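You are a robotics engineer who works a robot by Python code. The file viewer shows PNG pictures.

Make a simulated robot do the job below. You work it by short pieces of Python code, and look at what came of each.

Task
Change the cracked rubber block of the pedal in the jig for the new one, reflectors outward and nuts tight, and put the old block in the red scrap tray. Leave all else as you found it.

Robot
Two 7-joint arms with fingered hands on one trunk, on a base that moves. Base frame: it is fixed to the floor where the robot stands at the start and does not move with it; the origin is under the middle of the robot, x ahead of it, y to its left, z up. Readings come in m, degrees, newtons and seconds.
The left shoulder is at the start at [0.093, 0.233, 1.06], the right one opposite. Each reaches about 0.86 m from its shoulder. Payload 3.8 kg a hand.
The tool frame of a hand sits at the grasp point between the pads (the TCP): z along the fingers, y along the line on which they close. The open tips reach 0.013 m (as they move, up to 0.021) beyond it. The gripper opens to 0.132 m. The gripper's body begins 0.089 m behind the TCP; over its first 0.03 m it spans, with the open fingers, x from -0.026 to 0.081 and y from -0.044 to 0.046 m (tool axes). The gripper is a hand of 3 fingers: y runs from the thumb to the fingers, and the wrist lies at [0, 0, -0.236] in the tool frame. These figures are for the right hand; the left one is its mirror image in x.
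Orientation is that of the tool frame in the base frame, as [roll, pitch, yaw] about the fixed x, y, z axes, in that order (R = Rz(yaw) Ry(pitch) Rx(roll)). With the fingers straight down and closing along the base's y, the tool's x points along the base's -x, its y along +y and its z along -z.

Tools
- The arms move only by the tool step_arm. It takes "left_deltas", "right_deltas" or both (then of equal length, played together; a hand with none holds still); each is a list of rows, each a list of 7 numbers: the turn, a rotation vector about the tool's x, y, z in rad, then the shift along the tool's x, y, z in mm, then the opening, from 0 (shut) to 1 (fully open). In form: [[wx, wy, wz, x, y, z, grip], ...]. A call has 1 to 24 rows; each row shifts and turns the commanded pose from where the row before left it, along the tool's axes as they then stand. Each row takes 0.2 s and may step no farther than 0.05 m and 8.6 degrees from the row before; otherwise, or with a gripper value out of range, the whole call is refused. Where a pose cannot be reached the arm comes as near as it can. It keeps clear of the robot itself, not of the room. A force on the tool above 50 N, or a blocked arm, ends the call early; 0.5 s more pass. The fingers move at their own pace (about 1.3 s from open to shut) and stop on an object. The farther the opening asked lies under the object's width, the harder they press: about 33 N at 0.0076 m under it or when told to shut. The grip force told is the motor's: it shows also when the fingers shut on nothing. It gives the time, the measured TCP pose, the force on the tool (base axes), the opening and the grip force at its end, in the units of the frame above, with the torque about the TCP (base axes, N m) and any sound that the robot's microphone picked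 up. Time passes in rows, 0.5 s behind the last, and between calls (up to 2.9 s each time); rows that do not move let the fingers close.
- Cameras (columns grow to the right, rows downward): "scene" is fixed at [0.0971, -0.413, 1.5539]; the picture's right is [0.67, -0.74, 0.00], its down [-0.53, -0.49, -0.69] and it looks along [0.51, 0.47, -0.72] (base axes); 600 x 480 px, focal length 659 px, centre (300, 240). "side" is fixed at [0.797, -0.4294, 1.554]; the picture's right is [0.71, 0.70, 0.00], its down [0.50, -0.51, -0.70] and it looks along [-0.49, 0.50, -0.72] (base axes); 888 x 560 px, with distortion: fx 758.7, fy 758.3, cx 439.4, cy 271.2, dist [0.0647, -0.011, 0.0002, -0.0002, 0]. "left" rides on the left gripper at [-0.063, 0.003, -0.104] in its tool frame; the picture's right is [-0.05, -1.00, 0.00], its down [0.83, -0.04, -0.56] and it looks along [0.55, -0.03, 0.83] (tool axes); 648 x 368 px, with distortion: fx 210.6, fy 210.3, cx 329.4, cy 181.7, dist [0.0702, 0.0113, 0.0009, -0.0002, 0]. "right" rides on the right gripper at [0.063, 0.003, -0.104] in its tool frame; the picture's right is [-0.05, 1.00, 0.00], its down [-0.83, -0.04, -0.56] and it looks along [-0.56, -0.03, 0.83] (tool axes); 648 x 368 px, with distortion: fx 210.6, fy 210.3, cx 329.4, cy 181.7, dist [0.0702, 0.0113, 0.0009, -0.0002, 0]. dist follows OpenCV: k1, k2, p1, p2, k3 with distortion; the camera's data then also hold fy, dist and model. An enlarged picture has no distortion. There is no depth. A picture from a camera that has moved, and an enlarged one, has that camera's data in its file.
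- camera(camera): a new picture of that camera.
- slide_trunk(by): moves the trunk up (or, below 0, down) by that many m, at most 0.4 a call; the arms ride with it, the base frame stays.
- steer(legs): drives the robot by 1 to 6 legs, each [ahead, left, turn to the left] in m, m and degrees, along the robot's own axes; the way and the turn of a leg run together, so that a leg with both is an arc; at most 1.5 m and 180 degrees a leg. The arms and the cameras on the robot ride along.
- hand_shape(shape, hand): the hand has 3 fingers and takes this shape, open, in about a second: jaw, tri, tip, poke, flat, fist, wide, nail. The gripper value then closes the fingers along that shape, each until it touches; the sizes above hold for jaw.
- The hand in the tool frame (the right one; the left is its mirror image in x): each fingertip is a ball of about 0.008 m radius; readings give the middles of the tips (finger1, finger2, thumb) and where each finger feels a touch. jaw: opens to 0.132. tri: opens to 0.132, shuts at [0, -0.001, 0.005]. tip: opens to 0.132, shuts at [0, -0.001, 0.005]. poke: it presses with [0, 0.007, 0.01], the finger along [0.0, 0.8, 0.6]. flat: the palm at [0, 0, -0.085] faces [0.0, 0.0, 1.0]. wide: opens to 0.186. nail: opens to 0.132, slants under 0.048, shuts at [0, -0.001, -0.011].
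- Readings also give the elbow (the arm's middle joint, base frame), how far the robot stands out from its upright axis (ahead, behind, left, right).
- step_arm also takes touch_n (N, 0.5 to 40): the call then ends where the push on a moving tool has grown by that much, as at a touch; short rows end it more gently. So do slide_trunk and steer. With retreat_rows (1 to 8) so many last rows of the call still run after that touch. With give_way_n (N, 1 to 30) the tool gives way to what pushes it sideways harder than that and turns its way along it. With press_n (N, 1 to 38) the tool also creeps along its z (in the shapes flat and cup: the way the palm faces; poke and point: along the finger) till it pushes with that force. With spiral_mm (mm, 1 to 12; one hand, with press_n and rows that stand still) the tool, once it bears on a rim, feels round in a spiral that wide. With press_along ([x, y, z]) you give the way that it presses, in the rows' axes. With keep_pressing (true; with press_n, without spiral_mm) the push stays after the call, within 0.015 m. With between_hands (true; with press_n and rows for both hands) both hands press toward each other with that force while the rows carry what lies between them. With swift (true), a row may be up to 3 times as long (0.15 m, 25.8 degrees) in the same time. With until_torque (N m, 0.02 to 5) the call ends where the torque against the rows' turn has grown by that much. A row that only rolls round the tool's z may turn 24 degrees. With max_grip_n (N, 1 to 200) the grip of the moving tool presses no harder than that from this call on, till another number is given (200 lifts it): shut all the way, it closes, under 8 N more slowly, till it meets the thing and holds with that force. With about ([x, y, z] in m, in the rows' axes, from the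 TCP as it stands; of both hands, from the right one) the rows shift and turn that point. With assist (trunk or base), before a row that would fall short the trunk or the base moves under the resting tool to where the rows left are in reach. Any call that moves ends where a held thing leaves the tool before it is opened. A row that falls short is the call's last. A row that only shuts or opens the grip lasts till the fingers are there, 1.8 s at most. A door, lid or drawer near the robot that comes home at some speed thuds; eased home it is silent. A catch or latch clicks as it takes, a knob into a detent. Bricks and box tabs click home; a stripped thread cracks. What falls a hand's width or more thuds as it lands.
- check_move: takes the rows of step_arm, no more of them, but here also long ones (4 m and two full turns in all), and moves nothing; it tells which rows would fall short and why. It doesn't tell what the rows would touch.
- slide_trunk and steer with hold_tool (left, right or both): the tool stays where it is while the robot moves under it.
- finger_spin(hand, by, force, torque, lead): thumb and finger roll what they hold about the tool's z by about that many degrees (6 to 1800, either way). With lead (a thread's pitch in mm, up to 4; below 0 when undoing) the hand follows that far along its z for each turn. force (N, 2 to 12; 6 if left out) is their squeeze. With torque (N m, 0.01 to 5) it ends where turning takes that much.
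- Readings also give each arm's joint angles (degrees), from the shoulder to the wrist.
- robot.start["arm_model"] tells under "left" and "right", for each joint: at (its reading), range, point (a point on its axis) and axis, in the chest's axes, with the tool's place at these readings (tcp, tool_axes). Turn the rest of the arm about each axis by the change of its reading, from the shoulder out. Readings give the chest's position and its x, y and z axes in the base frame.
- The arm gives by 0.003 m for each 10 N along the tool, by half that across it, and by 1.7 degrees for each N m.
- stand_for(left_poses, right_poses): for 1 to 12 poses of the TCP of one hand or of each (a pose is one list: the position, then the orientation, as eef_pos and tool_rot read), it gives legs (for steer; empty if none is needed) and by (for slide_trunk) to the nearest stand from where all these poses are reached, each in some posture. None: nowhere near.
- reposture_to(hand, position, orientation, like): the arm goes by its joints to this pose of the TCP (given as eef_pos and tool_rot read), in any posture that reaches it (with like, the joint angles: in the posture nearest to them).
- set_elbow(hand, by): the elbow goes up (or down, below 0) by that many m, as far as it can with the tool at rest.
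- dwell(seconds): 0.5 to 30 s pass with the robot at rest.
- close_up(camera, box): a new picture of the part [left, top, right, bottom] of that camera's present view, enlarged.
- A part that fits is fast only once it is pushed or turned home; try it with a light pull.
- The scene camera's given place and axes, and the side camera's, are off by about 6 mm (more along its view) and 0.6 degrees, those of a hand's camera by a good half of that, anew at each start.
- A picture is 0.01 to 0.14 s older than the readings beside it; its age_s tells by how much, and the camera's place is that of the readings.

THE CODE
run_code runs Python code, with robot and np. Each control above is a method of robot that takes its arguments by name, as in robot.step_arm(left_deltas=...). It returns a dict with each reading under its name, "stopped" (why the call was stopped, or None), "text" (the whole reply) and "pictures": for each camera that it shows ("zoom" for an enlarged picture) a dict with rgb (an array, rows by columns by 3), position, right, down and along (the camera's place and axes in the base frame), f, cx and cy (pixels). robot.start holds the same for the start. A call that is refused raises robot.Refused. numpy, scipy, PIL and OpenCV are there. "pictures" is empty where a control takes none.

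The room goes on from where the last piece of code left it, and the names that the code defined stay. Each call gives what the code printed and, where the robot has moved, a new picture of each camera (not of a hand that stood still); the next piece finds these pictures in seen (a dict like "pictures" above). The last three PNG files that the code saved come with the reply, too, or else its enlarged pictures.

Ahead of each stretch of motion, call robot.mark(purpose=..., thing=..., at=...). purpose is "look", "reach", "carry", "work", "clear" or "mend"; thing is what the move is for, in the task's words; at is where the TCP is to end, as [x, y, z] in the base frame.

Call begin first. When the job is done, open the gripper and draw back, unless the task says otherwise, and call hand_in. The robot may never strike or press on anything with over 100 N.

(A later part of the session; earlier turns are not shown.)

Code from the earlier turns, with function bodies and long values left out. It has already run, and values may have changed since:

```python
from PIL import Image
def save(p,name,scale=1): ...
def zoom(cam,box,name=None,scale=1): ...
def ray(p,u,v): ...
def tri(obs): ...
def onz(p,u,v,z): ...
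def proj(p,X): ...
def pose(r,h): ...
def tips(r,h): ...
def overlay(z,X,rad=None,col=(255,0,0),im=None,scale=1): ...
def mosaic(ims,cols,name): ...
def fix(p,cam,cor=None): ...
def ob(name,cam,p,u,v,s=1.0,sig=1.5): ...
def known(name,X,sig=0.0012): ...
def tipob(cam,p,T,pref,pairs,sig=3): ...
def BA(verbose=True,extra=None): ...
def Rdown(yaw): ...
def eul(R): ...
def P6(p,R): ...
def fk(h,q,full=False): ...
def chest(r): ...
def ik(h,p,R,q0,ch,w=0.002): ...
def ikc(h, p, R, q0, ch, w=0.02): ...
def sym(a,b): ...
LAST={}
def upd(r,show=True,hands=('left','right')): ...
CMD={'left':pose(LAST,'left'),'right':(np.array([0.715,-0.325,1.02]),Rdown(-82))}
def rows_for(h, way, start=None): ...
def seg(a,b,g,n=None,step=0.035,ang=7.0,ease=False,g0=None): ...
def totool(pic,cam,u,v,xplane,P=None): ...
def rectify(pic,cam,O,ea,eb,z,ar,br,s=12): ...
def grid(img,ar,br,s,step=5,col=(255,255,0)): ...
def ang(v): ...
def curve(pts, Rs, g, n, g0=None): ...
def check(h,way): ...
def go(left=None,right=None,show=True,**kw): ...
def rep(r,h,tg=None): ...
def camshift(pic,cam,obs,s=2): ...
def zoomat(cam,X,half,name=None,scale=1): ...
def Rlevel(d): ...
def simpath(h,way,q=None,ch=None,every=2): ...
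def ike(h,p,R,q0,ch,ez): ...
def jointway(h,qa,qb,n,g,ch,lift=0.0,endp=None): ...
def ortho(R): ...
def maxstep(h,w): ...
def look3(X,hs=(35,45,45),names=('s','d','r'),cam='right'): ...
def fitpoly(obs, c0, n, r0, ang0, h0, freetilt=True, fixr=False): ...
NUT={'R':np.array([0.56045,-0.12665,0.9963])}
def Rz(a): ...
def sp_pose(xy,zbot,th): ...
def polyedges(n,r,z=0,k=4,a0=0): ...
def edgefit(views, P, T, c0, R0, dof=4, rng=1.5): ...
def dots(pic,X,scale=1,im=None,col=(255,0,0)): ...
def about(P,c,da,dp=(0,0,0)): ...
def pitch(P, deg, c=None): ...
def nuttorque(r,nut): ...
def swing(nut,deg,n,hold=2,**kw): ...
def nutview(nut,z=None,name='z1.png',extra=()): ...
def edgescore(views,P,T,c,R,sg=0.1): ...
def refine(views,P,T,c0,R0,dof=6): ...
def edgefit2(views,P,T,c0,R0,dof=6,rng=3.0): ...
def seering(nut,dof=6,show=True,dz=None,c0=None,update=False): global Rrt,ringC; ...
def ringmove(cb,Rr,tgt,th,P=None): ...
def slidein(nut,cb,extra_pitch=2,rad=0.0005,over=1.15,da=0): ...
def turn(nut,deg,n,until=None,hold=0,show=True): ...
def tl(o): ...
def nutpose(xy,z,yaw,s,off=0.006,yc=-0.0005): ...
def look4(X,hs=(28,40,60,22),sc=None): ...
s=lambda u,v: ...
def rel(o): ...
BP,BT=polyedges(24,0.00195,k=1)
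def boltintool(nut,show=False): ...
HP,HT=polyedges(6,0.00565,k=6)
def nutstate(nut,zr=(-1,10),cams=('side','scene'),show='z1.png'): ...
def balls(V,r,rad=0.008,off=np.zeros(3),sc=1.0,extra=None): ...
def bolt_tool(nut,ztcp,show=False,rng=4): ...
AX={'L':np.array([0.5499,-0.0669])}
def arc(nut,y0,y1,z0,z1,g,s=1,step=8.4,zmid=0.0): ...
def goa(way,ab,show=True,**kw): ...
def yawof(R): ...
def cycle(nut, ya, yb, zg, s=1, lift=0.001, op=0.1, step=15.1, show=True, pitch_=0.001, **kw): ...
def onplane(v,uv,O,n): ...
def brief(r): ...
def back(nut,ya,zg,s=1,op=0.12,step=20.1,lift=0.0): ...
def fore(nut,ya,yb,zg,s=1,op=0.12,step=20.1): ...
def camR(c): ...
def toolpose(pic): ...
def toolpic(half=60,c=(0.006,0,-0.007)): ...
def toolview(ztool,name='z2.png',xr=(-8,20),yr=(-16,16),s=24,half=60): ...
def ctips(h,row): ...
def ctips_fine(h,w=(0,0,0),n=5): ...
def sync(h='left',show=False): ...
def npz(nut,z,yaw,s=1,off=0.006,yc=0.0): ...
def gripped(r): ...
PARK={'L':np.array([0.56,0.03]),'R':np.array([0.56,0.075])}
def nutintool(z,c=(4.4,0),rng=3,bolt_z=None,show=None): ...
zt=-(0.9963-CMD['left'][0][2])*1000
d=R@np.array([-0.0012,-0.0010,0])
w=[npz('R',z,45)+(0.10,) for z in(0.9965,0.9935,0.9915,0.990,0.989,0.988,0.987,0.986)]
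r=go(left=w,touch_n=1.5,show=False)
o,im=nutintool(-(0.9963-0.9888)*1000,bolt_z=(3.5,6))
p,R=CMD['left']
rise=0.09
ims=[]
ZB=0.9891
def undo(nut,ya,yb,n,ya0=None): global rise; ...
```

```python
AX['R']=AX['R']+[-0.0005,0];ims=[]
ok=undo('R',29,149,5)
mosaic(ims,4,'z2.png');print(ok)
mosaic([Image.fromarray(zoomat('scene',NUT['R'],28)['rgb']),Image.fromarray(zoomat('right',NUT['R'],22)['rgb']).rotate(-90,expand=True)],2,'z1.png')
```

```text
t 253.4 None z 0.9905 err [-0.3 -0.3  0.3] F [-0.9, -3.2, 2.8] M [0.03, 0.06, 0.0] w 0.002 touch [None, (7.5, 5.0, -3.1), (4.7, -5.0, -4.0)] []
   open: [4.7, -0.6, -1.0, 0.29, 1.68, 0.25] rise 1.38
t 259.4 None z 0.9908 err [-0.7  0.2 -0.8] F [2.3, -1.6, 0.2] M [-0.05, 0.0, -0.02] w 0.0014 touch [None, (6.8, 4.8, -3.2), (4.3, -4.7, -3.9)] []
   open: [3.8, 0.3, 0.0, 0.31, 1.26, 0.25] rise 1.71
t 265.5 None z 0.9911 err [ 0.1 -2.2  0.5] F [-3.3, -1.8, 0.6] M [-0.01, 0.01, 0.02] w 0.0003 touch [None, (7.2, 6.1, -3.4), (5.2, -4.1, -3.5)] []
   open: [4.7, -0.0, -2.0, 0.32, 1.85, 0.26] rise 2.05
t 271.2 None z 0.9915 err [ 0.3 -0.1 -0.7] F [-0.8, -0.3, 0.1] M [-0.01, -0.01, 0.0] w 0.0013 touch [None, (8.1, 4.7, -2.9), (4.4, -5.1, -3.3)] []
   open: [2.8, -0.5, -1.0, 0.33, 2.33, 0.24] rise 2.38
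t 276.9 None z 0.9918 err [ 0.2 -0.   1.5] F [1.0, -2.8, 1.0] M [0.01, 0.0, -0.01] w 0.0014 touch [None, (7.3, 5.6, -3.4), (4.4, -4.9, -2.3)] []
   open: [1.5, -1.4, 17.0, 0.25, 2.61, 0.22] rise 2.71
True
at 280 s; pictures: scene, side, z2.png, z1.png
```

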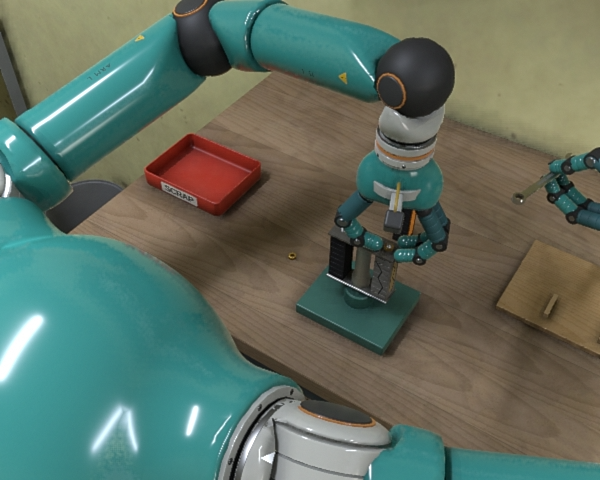

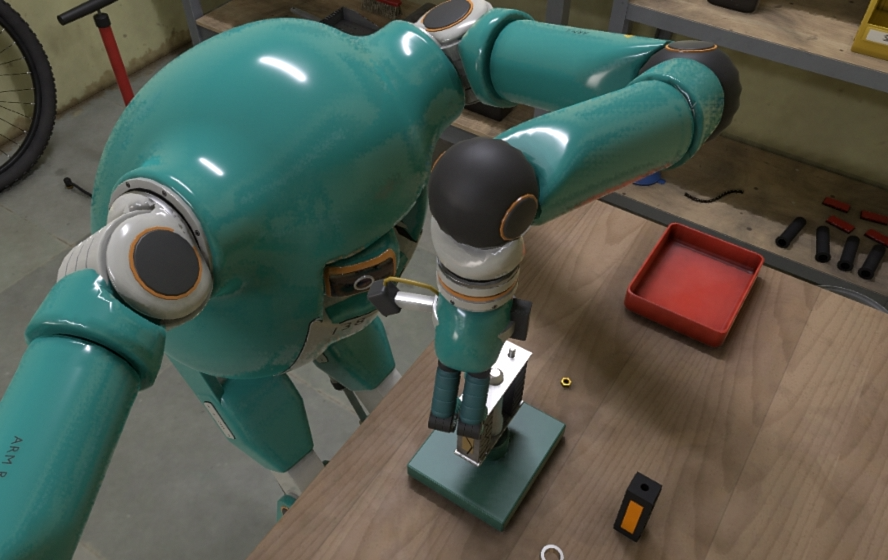

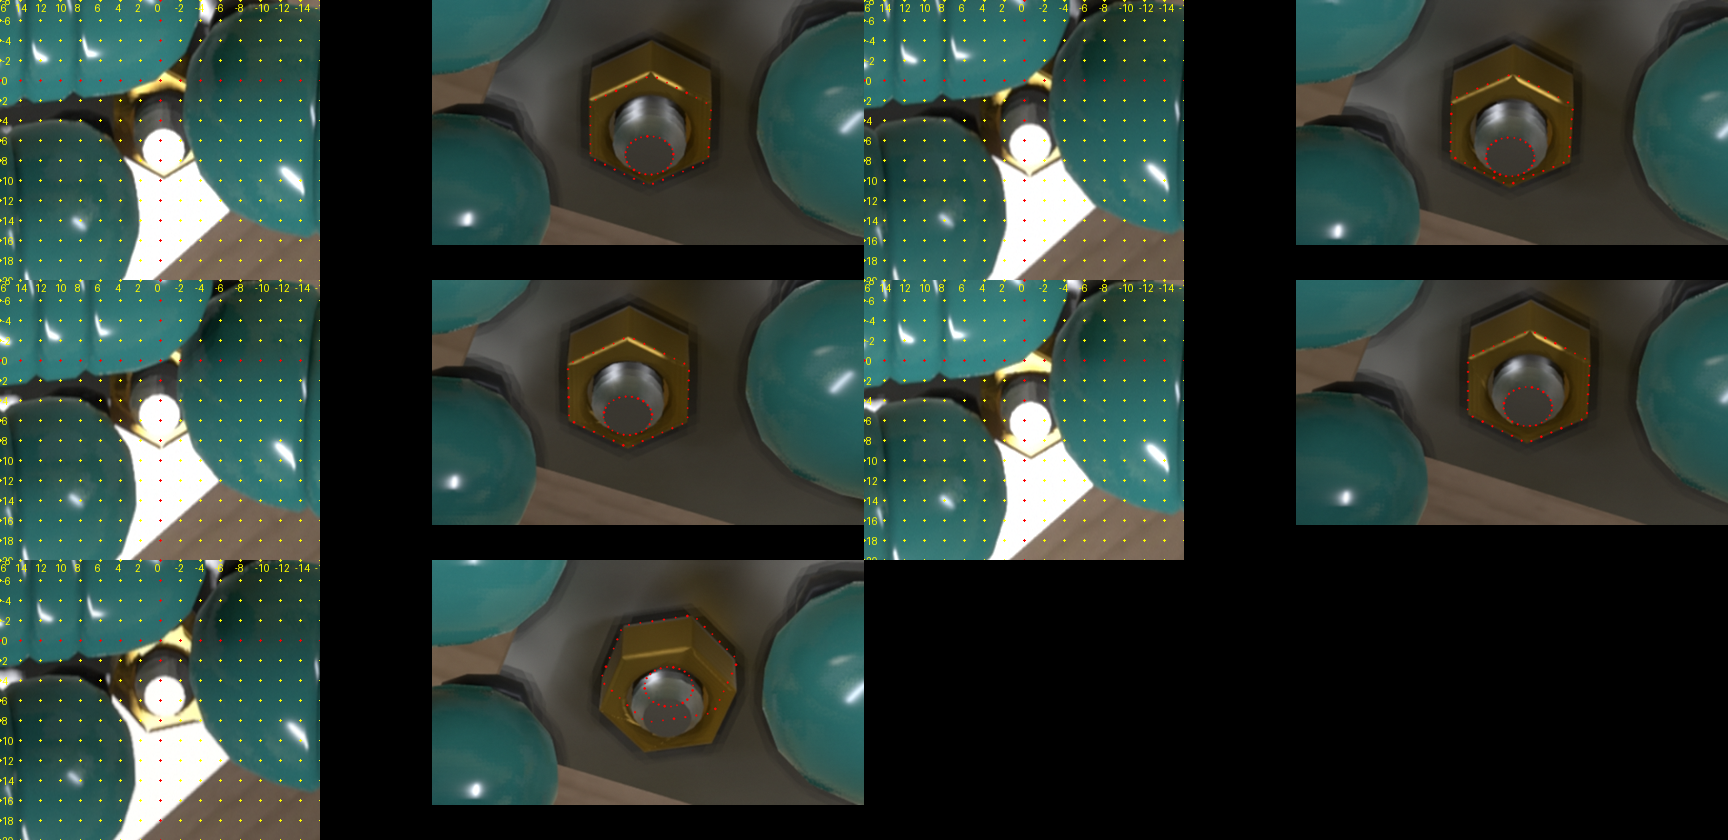

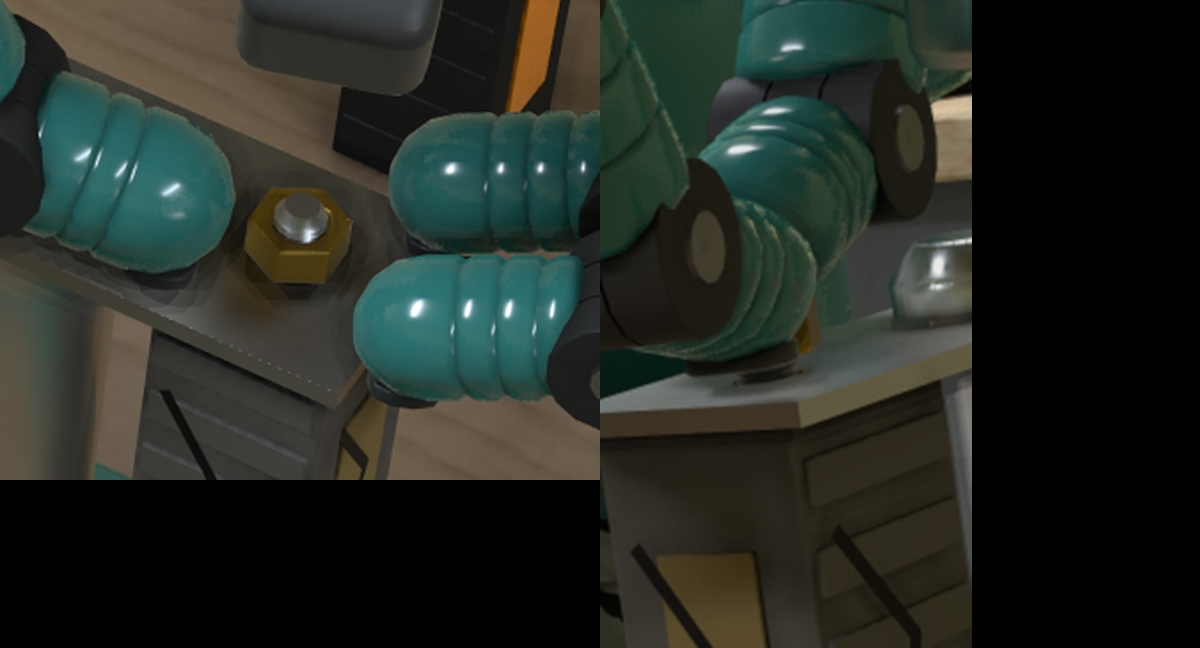

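```python
m,a=nutstate('R',zr=(1.5,3.7),show='z3.png',cams=('scene',))
def undo(nut,ya,yb,n,ya0=None):
    global rise
    for k in range(n):
        a0=ya0 if (k==0 and ya0 is not None) else ya
        r=go(left=fore(nut,a0,yb,ZB+rise/1000),swift=True,show=False);brief(r);sync()
        ims.append(toolview(-6.7,None,s=10))
        if r['stopped'] or not gripped(r): return False
        rise+=(yb-a0)/360
        if rise>4.7: return True
        r=go(left=back(nut,ya,ZB+rise/1000,lift=max(0,0.001-rise/2000)),swift=True,show=False);sync()
        m,a=nutstate(nut,zr=(rise-1.2,rise+0.8),show=None,cams=('scene',));print('    expected',round(rise,2))
        ims.append(toolview(-6.7,None,s=10))
        if r['stopped'] or abs(m-rise)>0.45: return False
    return True
rise=2.75 if abs(m-2.7)<0.3 else m
ims=[];ok=undo('R',29,149,6);print(ok,rise)
mosaic(ims,4,'z2.png')
mosaic([Image.fromarray(zoomat('scene',NUT['R'],28)['rgb']),Image.fromarray(zoomat('right',NUT['R'],22)['rgb']).rotate(-90,expand=True)],2,'z1.png')
```

```text
nut R rise mm 2.15 corner angle 12.0 score 0.31
t 282.6 None z 0.9916 err [0.6 0.9 0.3] F [-2.4, -1.5, 0.9] M [-0.02, -0.01, 0.03] w 0.0021 touch [None, (6.5, 2.8, -4.2), (5.5, -6.3, -3.5)] []
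nut R rise mm 2.38 corner angle 37.0 score 0.41
    expected 2.48
t 288.4 None z 0.9919 err [ 0.1 -0.4  1.1] F [-0.5, -3.2, 2.2] M [-0.02, -0.01, 0.02] w 0.0007 touch [None, (7.1, 5.2, -3.0), (5.7, -4.3, -3.0)] []
nut R rise mm 2.72 corner angle 32.0 score 0.46
    expected 2.82
t 294.8 None z 0.9922 err [ 0.2 -1.1  0.7] F [0.3, -2.6, 0.5] M [0.01, 0.03, 0.0] w 0.0018 touch [None, (8.3, 6.4, -4.3), (5.3, -4.0, -2.9)] []
nut R rise mm 3.05 corner angle 31.0 score 0.41
    expected 3.15
t 300.4 None z 0.9926 err [-0.8 -0.  -0.5] F [-2.2, -2.2, 2.6] M [0.0, 0.0, 0.02] w 0.0014 touch [None, (8.8, 5.7, -3.4), (3.5, -4.0, -3.3)] []
nut R rise mm 3.38 corner angle 31.0 score 0.43
    expected 3.48
t 306.8 None z 0.9929 err [-0.2 -0.9 -0.4] F [-2.3, 0.2, 1.5] M [0.02, -0.01, 0.01] w 0.0017 touch [None, (7.0, 5.0, -3.3), (5.5, -5.1, -3.9)] []
nut R rise mm 4.12 corner angle 33.0 score 0.35
    expected 3.82
t 312.8 None z 0.9932 err [-0.1 -0.3 -0.9] F [-0.5, -0.4, 0.1] M [-0.01, 0.03, 0.01] w 0.001 touch [None, (7.3, 4.1, -4.0), (5.1, -4.9, -3.9)] []
nut R rise mm 3.65 corner angle 49.0 score 0.33
    expected 4.15
False 4.15
at 316 s; pictures: scene, side, z3.png, z2.png, z1.png
```

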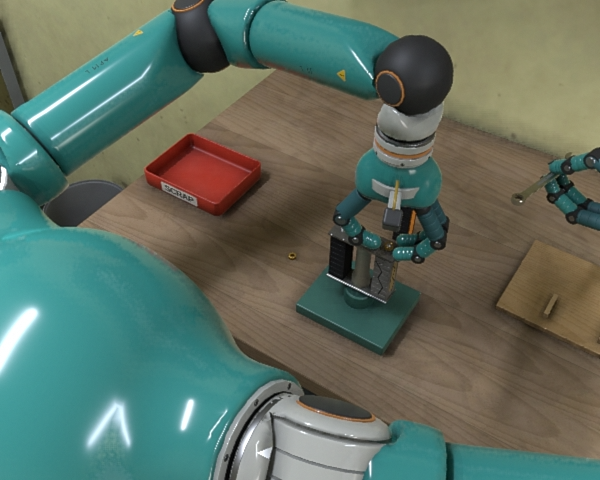

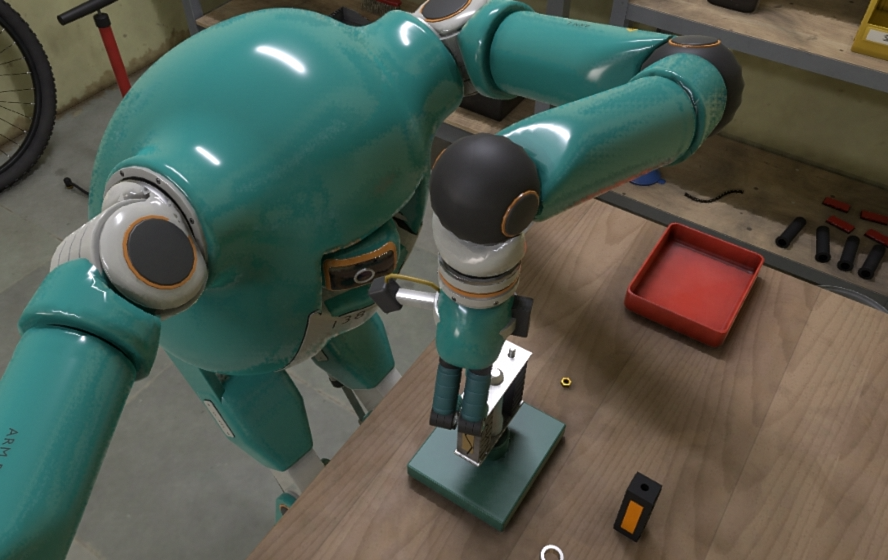

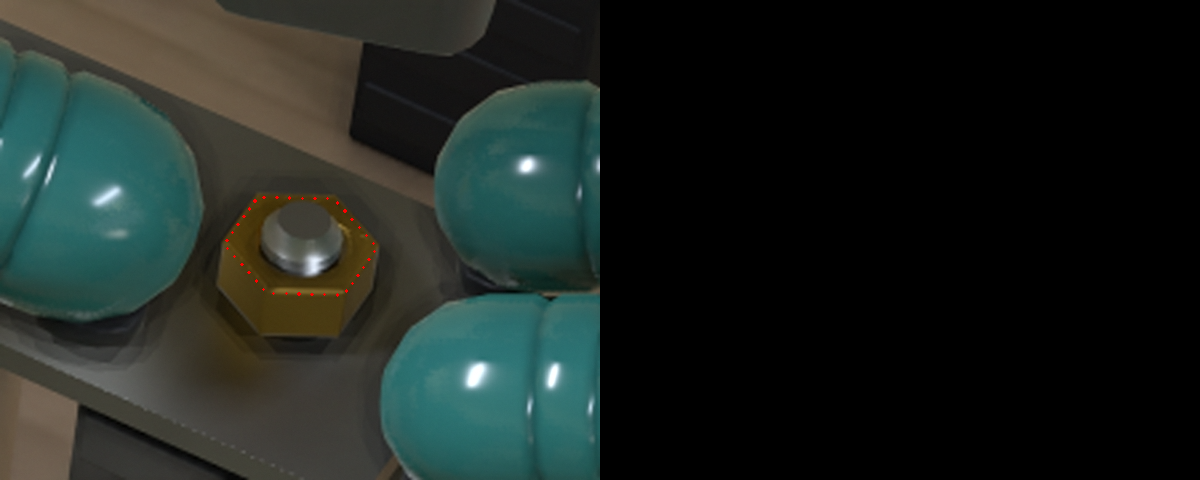

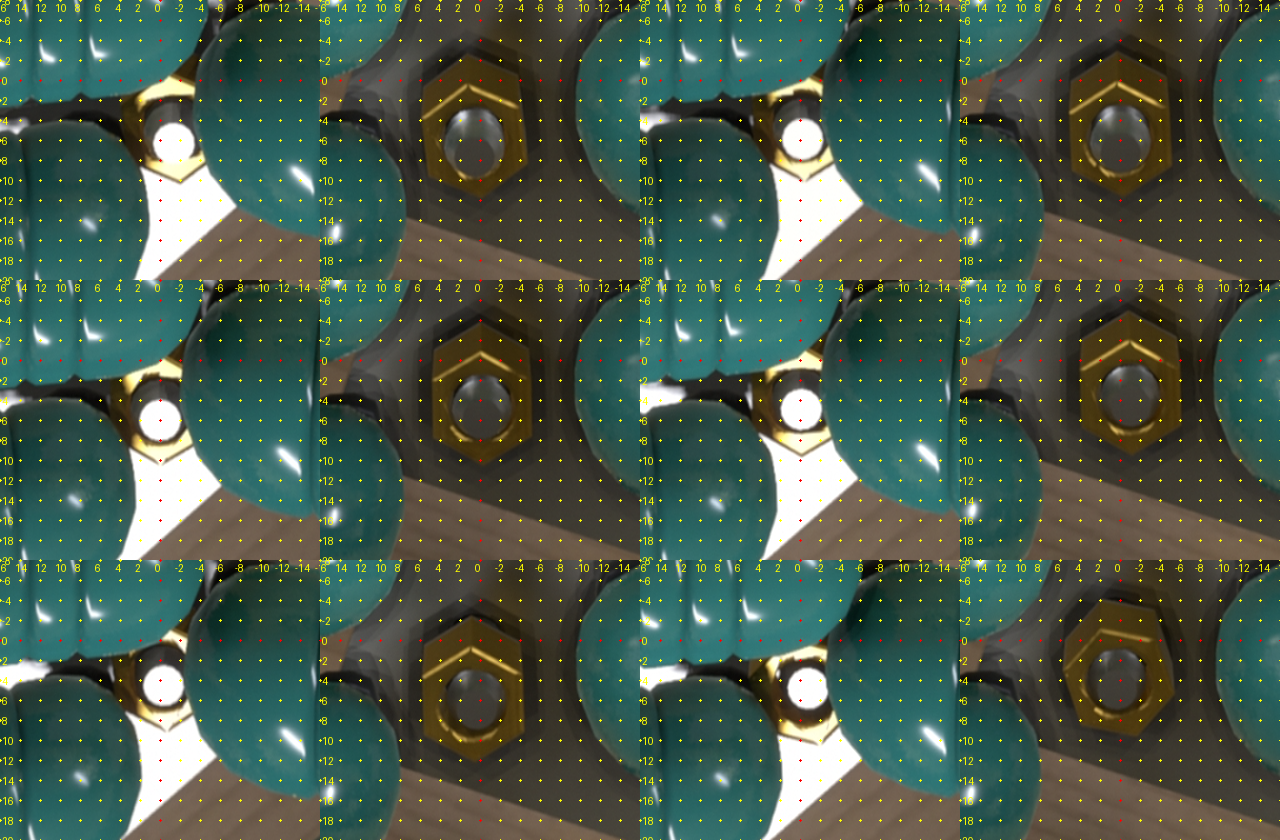

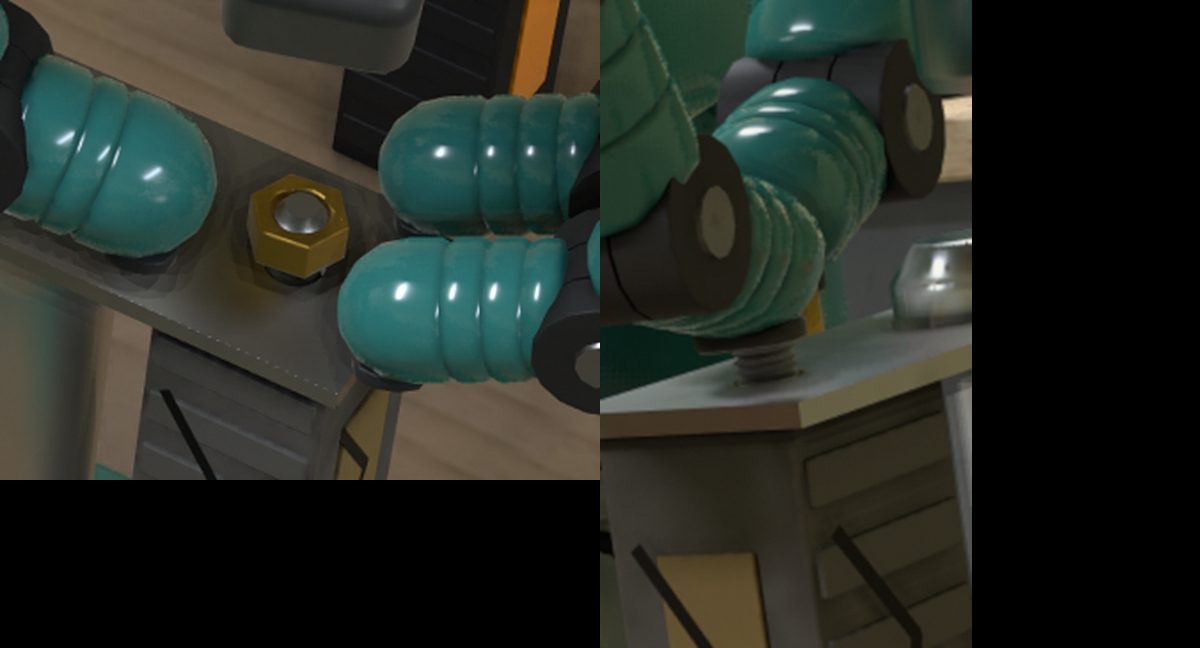

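```python
p1,R1=npz('R',0.9930,41)
p1=p1+R1@np.array([-0.0004,0.0003,0])
robot.mark(purpose='carry',thing='right nut',at=[0.56,0.075,0.859])
p,R=CMD['left']
r=go(left=seg((p,R),(p1,R1),0.085,n=2,g0=0.12)+[(p1,R1,0.0)],show=False);brief(r);sync(show=True)
a=toolview(-6.7,None,s=20)
if gripped(r):
    p1=CMD['left'][0]
    r=go(left=[(p1+[0,0,z],R1,0.0) for z in(0.002,0.005,0.009,0.014)],show=False,touch_n=5);brief(r)
b=toolview(-6.7,None,s=20);mosaic([a,b],2,'z2.png')
a=zoomat('scene',NUT['R']+[0,0,0.012],24);b=zoomat('right',NUT['R']+[0,0,0.012],24)
mosaic([Image.fromarray(a['rgb']),Image.fromarray(b['rgb']).rotate(-90,expand=True)],2,'z1.png')
print({k:LAST[k] for k in ['chest position','right_eef_pos','right_tool_rot','right_joint angles','right_elbow','left_joint angles','trunk travel left (down, up)']})
```

```text
t 317.6 None z 0.993 err [ 1.1 -1.1  1.6] F [0.1, 0.1, 0.4] M [0.0, -0.01, -0.01] w 0.0031 touch [None, (7.6, 4.9, -4.0), (4.9, -4.5, -4.5)] []
  sync left cmd drift [-0.   0.1 -0. ] reading-cmd [ 1.1 -1.2  1.6]
t 318.8 None z 1.007 err [-0.5  0.4  0.8] F [0.6, 0.4, -0.1] M [0.04, -0.01, 0.0] w 0.0007 touch [None, (6.3, 5.0, -3.8), (5.4, -3.8, -3.0)] []
{'chest position': [0.2119, -0.038, 1.0707], 'right_eef_pos': [0.7781, -0.2195, 1.0296], 'right_tool_rot': [-96.5, 0.6, -4.7], 'right_joint angles': [70.1, 77.7, -32.5, 78.1, -18.5, 66.7, -79.6], 'right_elbow': [0.4677, -0.5266, 1.0262], 'left_joint angles': [133.7, 22.9, -65.3, 88.8, -73.5, 100.3, -135.8], 'trunk travel left (down, up)': [-0.369, 0.113]}
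at 319 s; pictures: scene, left, side, z2.png, z1.png
```

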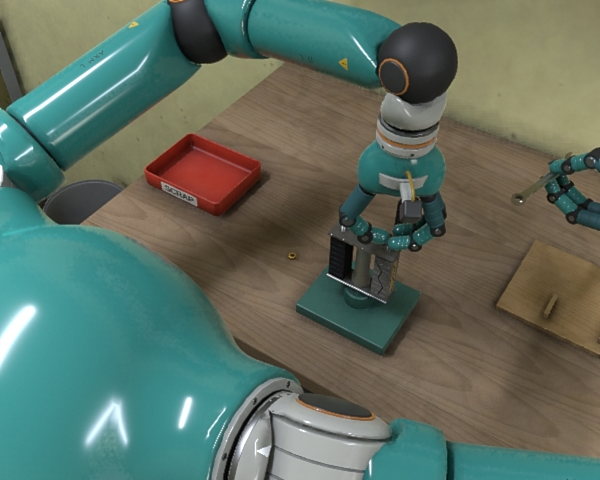

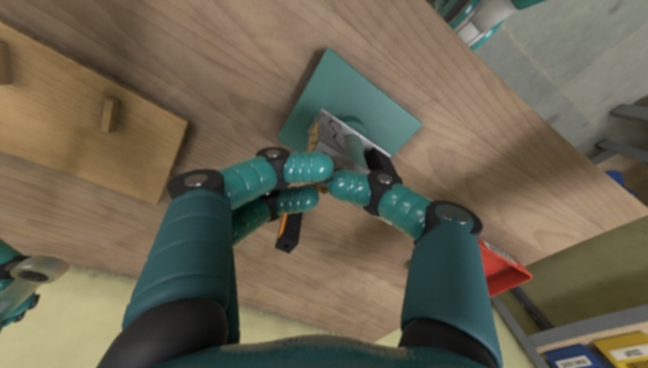

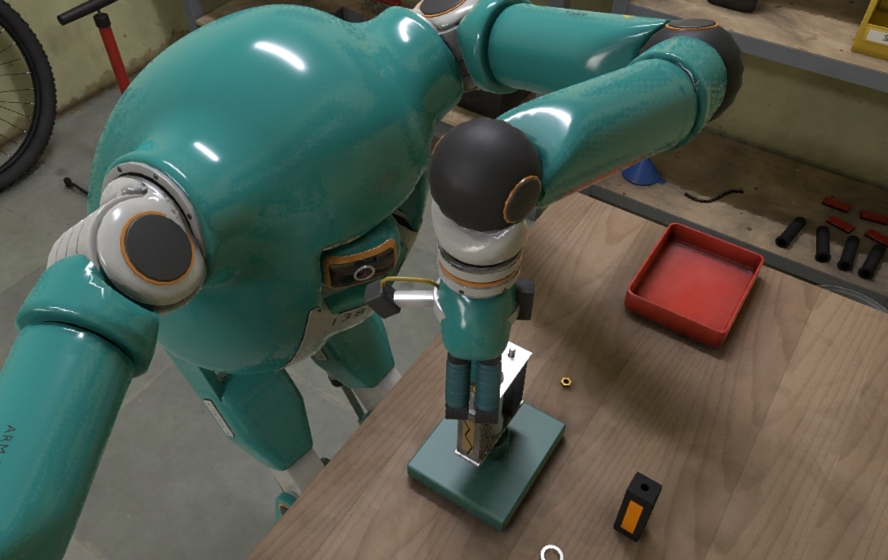

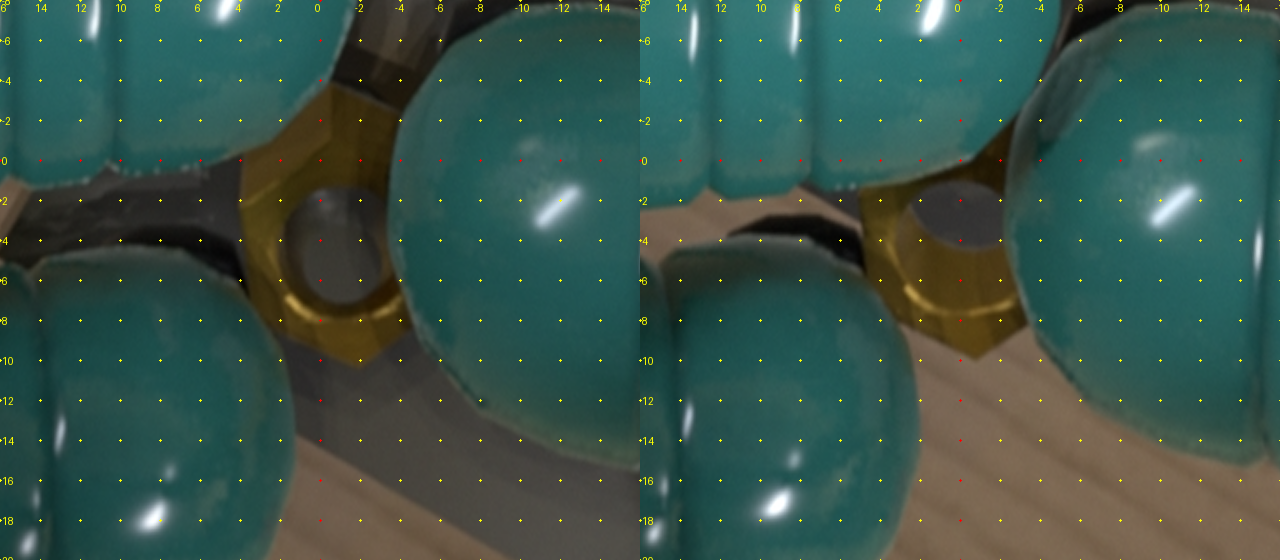

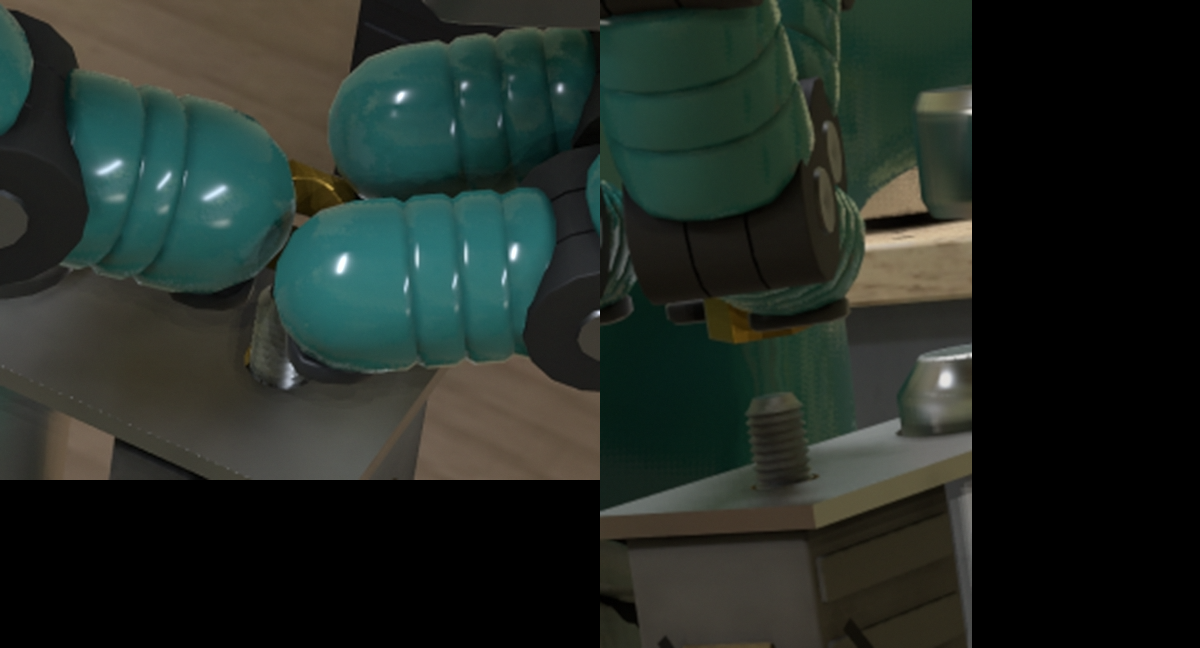

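```python
sync();p,R=CMD['left']
PARK['R']=np.array([0.53,0.088])
pe,Re=nutpose(PARK['R'],0.866,100,1,0.006,0)
w=curve([p,p+[0,0.04,0.04],np.array([0.545,0.02,1.06]),np.array([pe[0],pe[1]+0.01,1.0]),pe+[0,0,0.06],pe],(R,Re),0.0,13)
print(np.round([x[0] for x in w],3).tolist());print(check('left',w))
robot.mark(purpose='carry',thing='right nut',at=[float(pe[0]),float(pe[1]),0.859])
r=go(left=w,show=False);brief(r)
if gripped(r):
    r=go(left=[(pe-[0,0,z/1000],Re,0.0) for z in(2,4,5.5,6.5,7.5,8.5,9.5,10.5,11.5)],touch_n=1.5,show=False);brief(r);sync(show=True)
X=np.array([*PARK['R'],0.862]);toolview(-6.7)
mosaic([Image.fromarray(zoomat(c,X,h)['rgb']) for c,h in(('side',30),('scene',20))],2,'z1.png')
```

```text
[[0.554, -0.112, 1.021], [0.552, -0.087, 1.03], [0.55, -0.059, 1.035], [0.547, -0.031, 1.034], [0.544, -0.004, 1.028], [0.541, 0.021, 1.018], [0.538, 0.042, 1.003], [0.536, 0.059, 0.984], [0.534, 0.071, 0.962], [0.532, 0.078, 0.939], [0.531, 0.081, 0.914], [0.531, 0.082, 0.89], [0.531, 0.082, 0.866]]
every row is in reach
left fingertips at the last pose, as now bent (base frame): [[0.537, 0.071, 0.879], [0.54, 0.096, 0.876], [0.521, 0.08, 0.878]]
t 321.8 None z 0.866 err [ 0.9  0.9 -2.3] F [-0.1, 0.5, 0.3] M [-0.01, 0.02, -0.03] w 0.0 touch [None, (7.2, 5.2, -2.6), (4.7, -4.9, -2.7)] []
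t 323.2 stopped in row 5 (left hand): the force on the tool changed by as much as was asked; the commanded pose now lies on the row's line, as far along as the tool got z 0.8603 err [ 0.7  0.9 -0. ] F [-0.8, 0.2, -0.5] M [0.03, -0.02, -0.01] w 0.0 touch [None, (7.4, 4.6, -3.5), (4.9, -4.6, -1.6)] []
  sync left cmd drift [-0.3 -0.3 -0. ] reading-cmd [0.9 1.2 0. ]
at 323 s; pictures: scene, left, side, z2.png, z1.png
```

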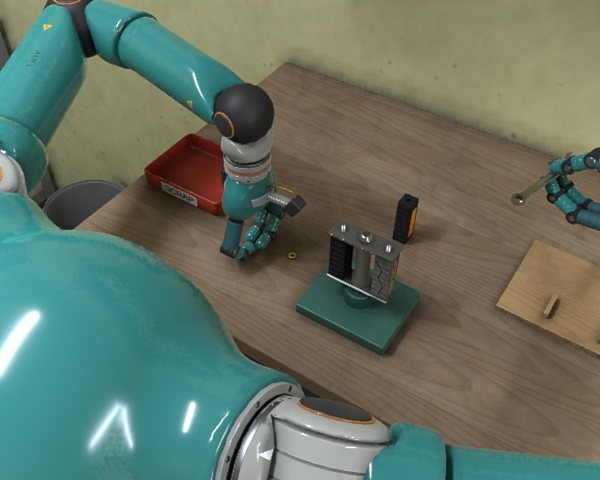

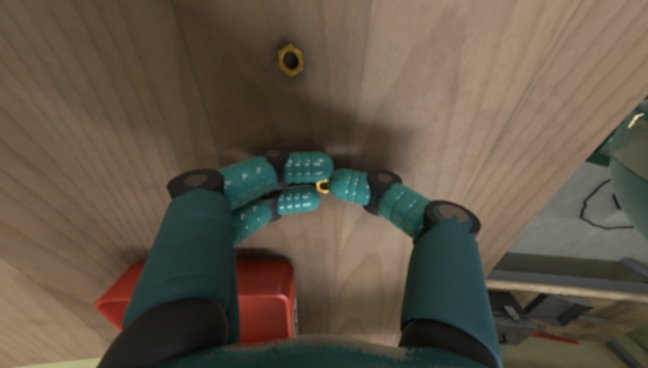

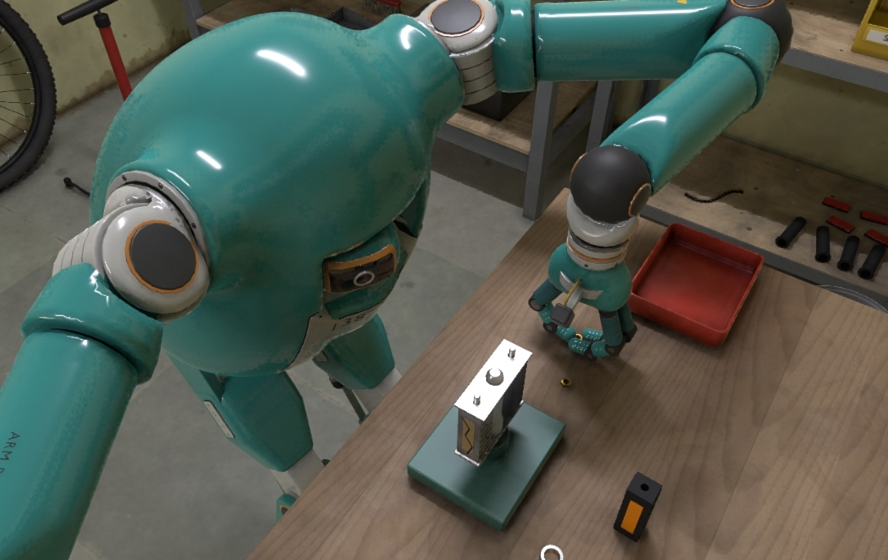

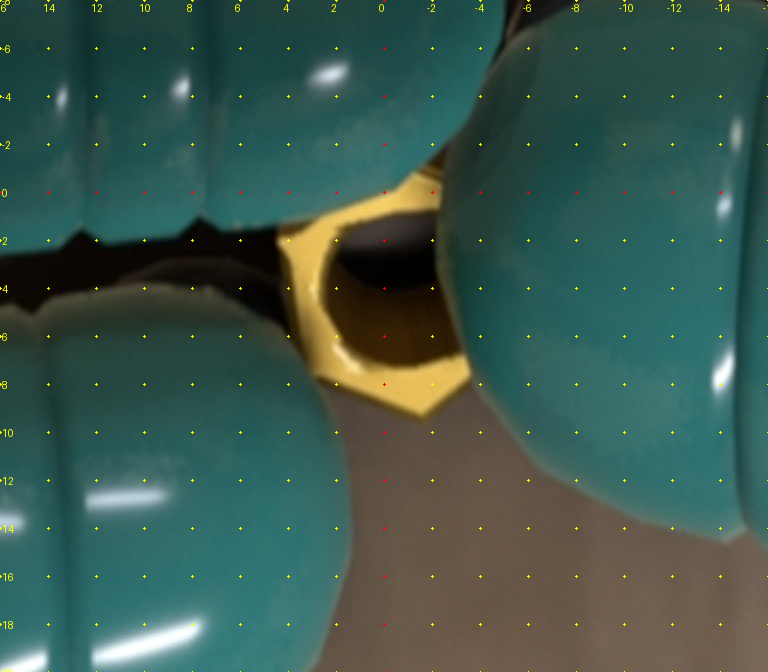

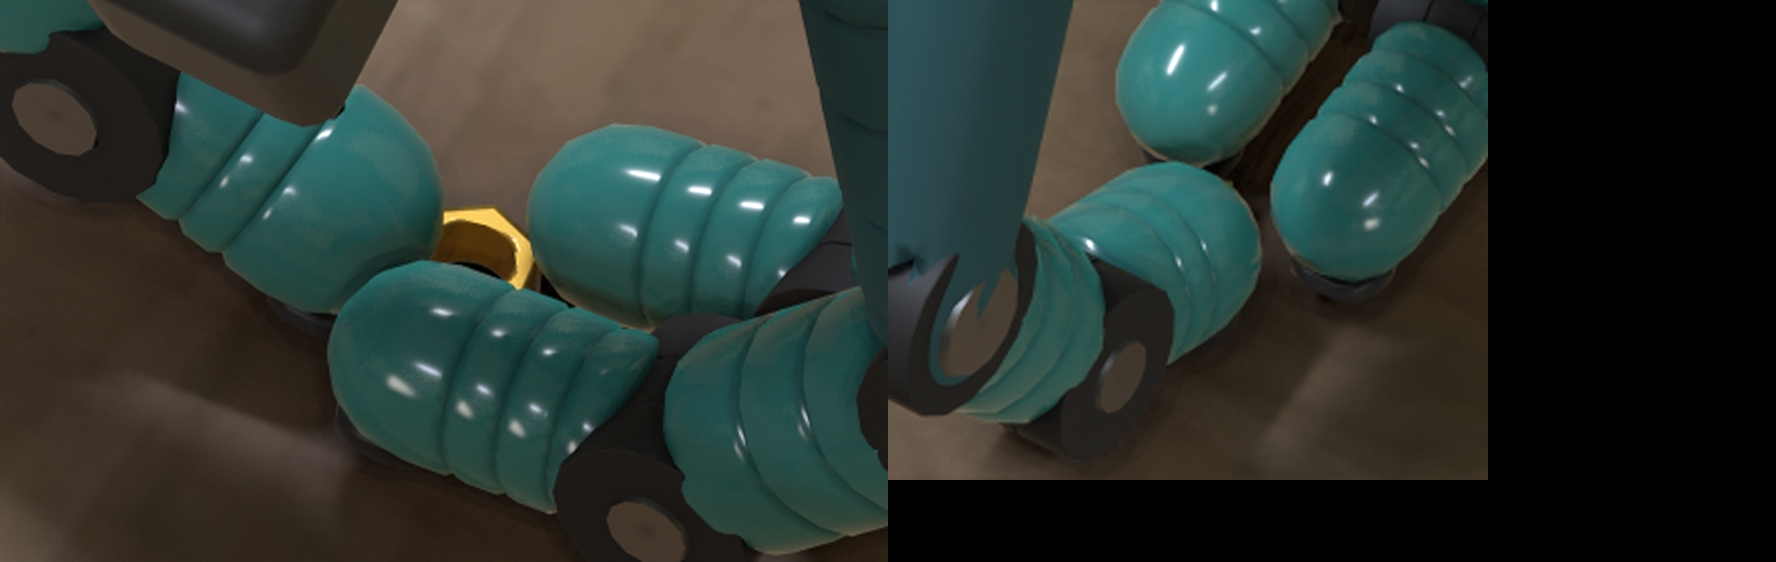

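```python
C=np.array([0.5549,-0.0961,0.9915])
a=zoomat('side',C,62);b=zoomat('scene',C,48);c=zoomat('right',C,62)
save(a,'z1.png',1.3);save(b,'z2.png',1.6);Image.fromarray(c['rgb']).rotate(-90,expand=True).resize((736,1296)).save('z3.png')
REF={'side':a,'scene':b,'right':c}
```

```text
at 323 s; pictures: z1.png, z2.png, z3.png
```

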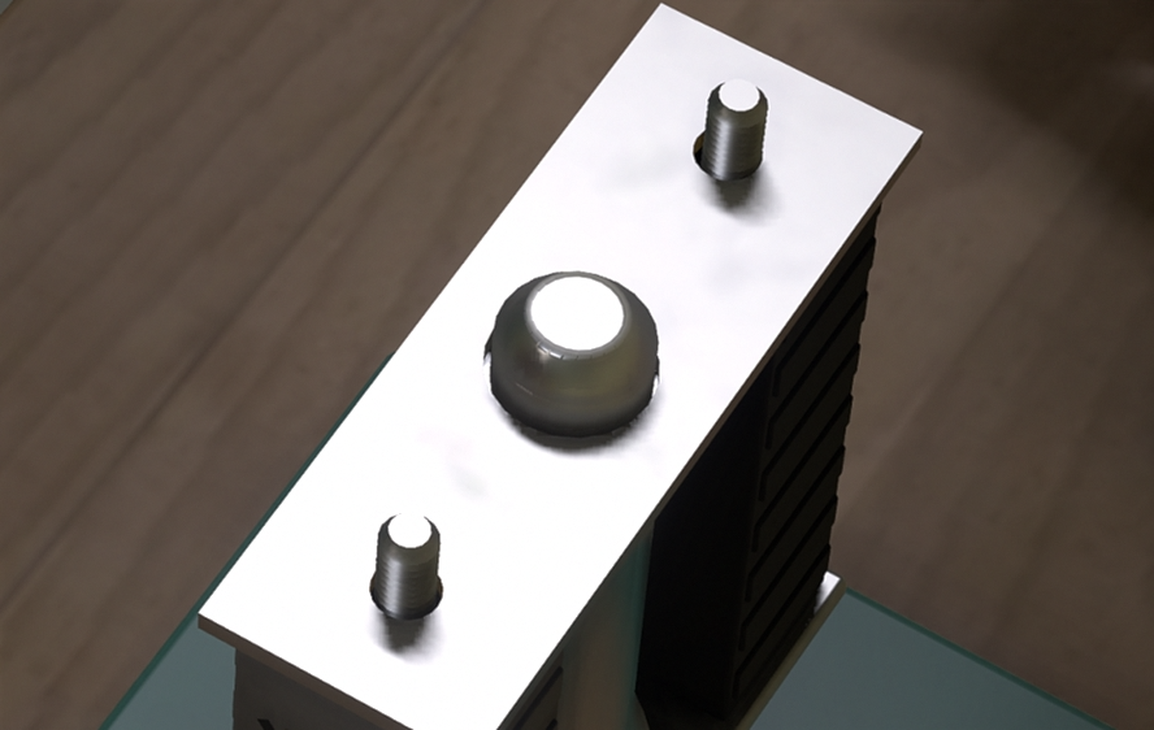

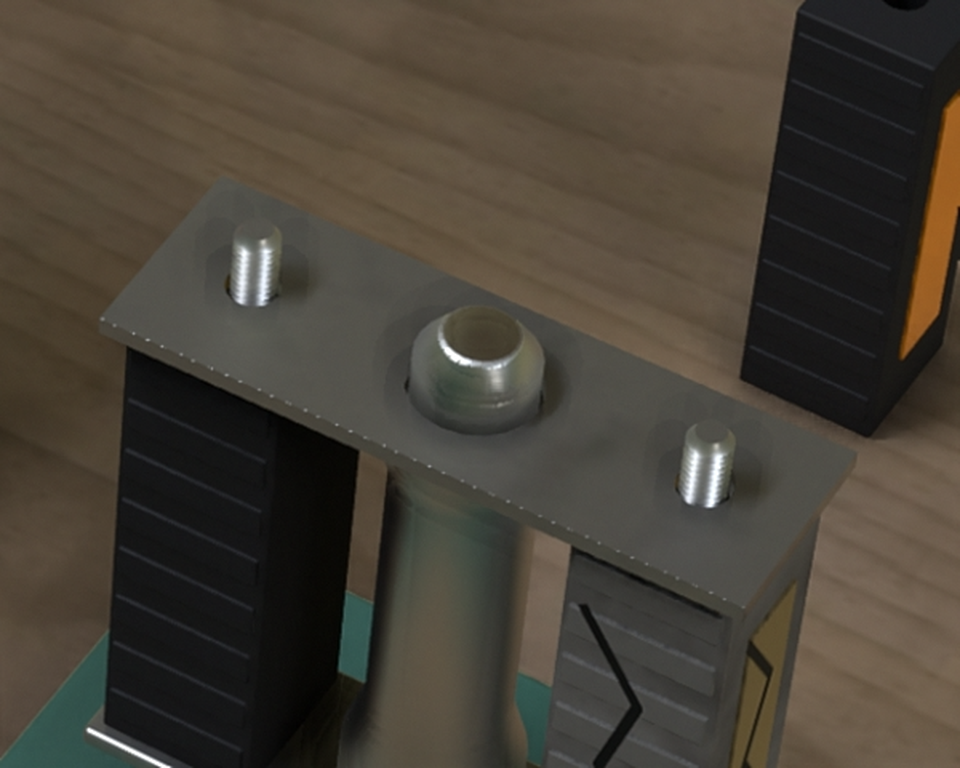

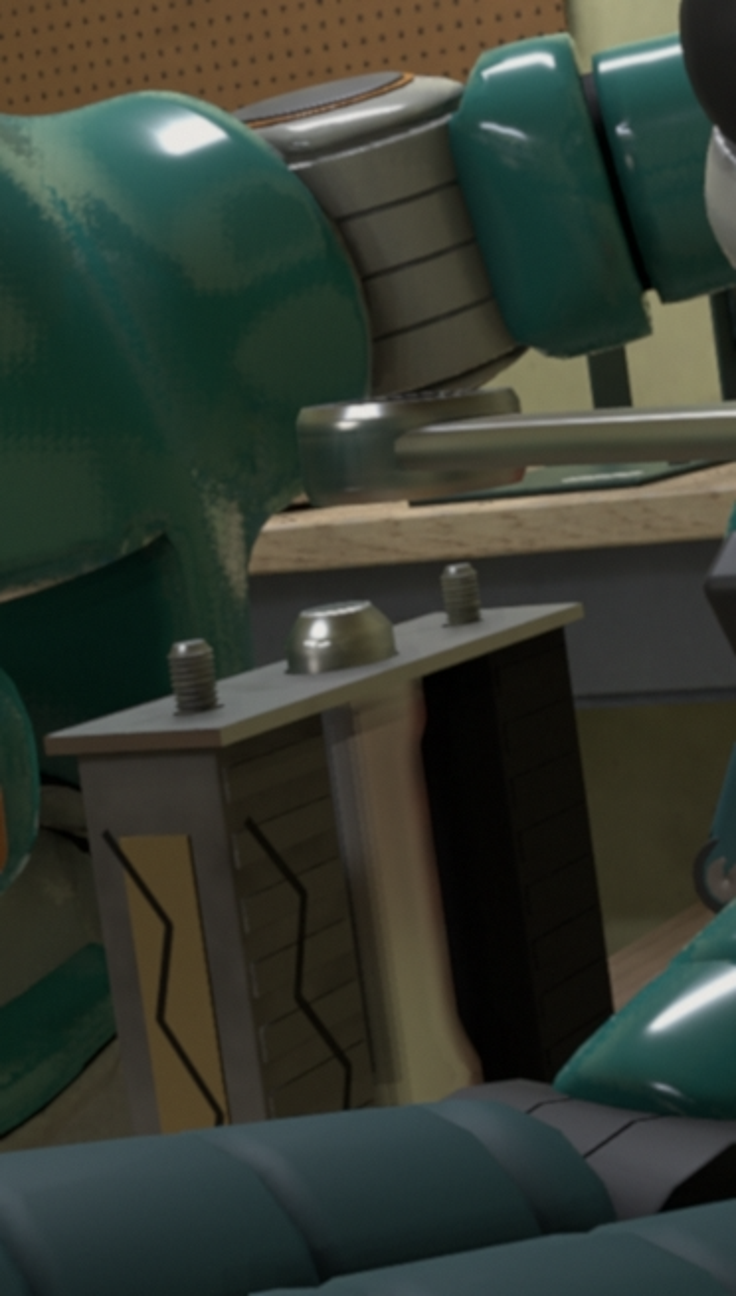

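```python
p,R=CMD['left']
robot.mark(purpose='reach',thing='top plate of the pedal',at=[0.5549,-0.0961,0.9858])
Rp=Rdown(100.4);pc=np.array([0.5549,-0.0961,0.9858])
w=[(p+[0,0,0.0003],R,0.05),(p+[0,0,0.001],R,0.10),(p+[0,0,0.014],R,0.10)]
p2=p+[0,0,0.014]
w+=curve([p2,p2+[0,0,0.13],np.array([p[0],p[1]-0.01,1.08]),pc+[0,0.02,0.07],pc+[0,0,0.04],pc+[0,0,0.012]],(R,Rp),0.30,13,g0=0.10)
print(np.round([x[0] for x in w],3).tolist());print(check('left',w))
r=go(left=w,show=False);brief(r);sync(show=True);print(r['left_fingertips'])
toolview(-(0.9915-CMD['left'][0][2])*1000,xr=(-50,50),yr=(-40,40),s=9,half=150)
X=np.array([*PARK['R'],0.862])
mosaic([Image.fromarray(zoomat(c,X,h)['rgb']) for c,h in(('side',30),('scene',20))],2,'z1.png')
```

```text
[[0.531, 0.082, 0.861], [0.531, 0.082, 0.861], [0.531, 0.082, 0.874], [0.531, 0.081, 0.921], [0.531, 0.076, 0.96], [0.533, 0.066, 0.992], [0.535, 0.051, 1.015], [0.538, 0.031, 1.031], [0.541, 0.008, 1.041], [0.545, -0.016, 1.044], [0.548, -0.04, 1.043], [0.551, -0.06, 1.037], [0.553, -0.077, 1.029], [0.554, -0.088, 1.019], [0.555, -0.094, 1.009], [0.555, -0.096, 0.998]]
every row is in reach
left fingertips at the last pose, as now bent (base frame): [[0.561, -0.107, 1.011], [0.563, -0.082, 1.008], [0.545, -0.098, 1.009]]
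t 327.6 None z 0.9978 err [ 1.9  0.9 -0.4] F [0.5, 0.7, 0.6] M [0.02, -0.01, 0.02] w 0.0381 touch [] []
  sync left cmd drift [0.1 0.1 0.2] reading-cmd [ 1.8  0.8 -0.6]
[[-0.0121, 0.0288, -0.0118], [0.0122, 0.0274, -0.0106], [-0.0006, -0.0288, -0.0119]]
at 328 s; pictures: scene, left, side, z2.png, z1.png
```

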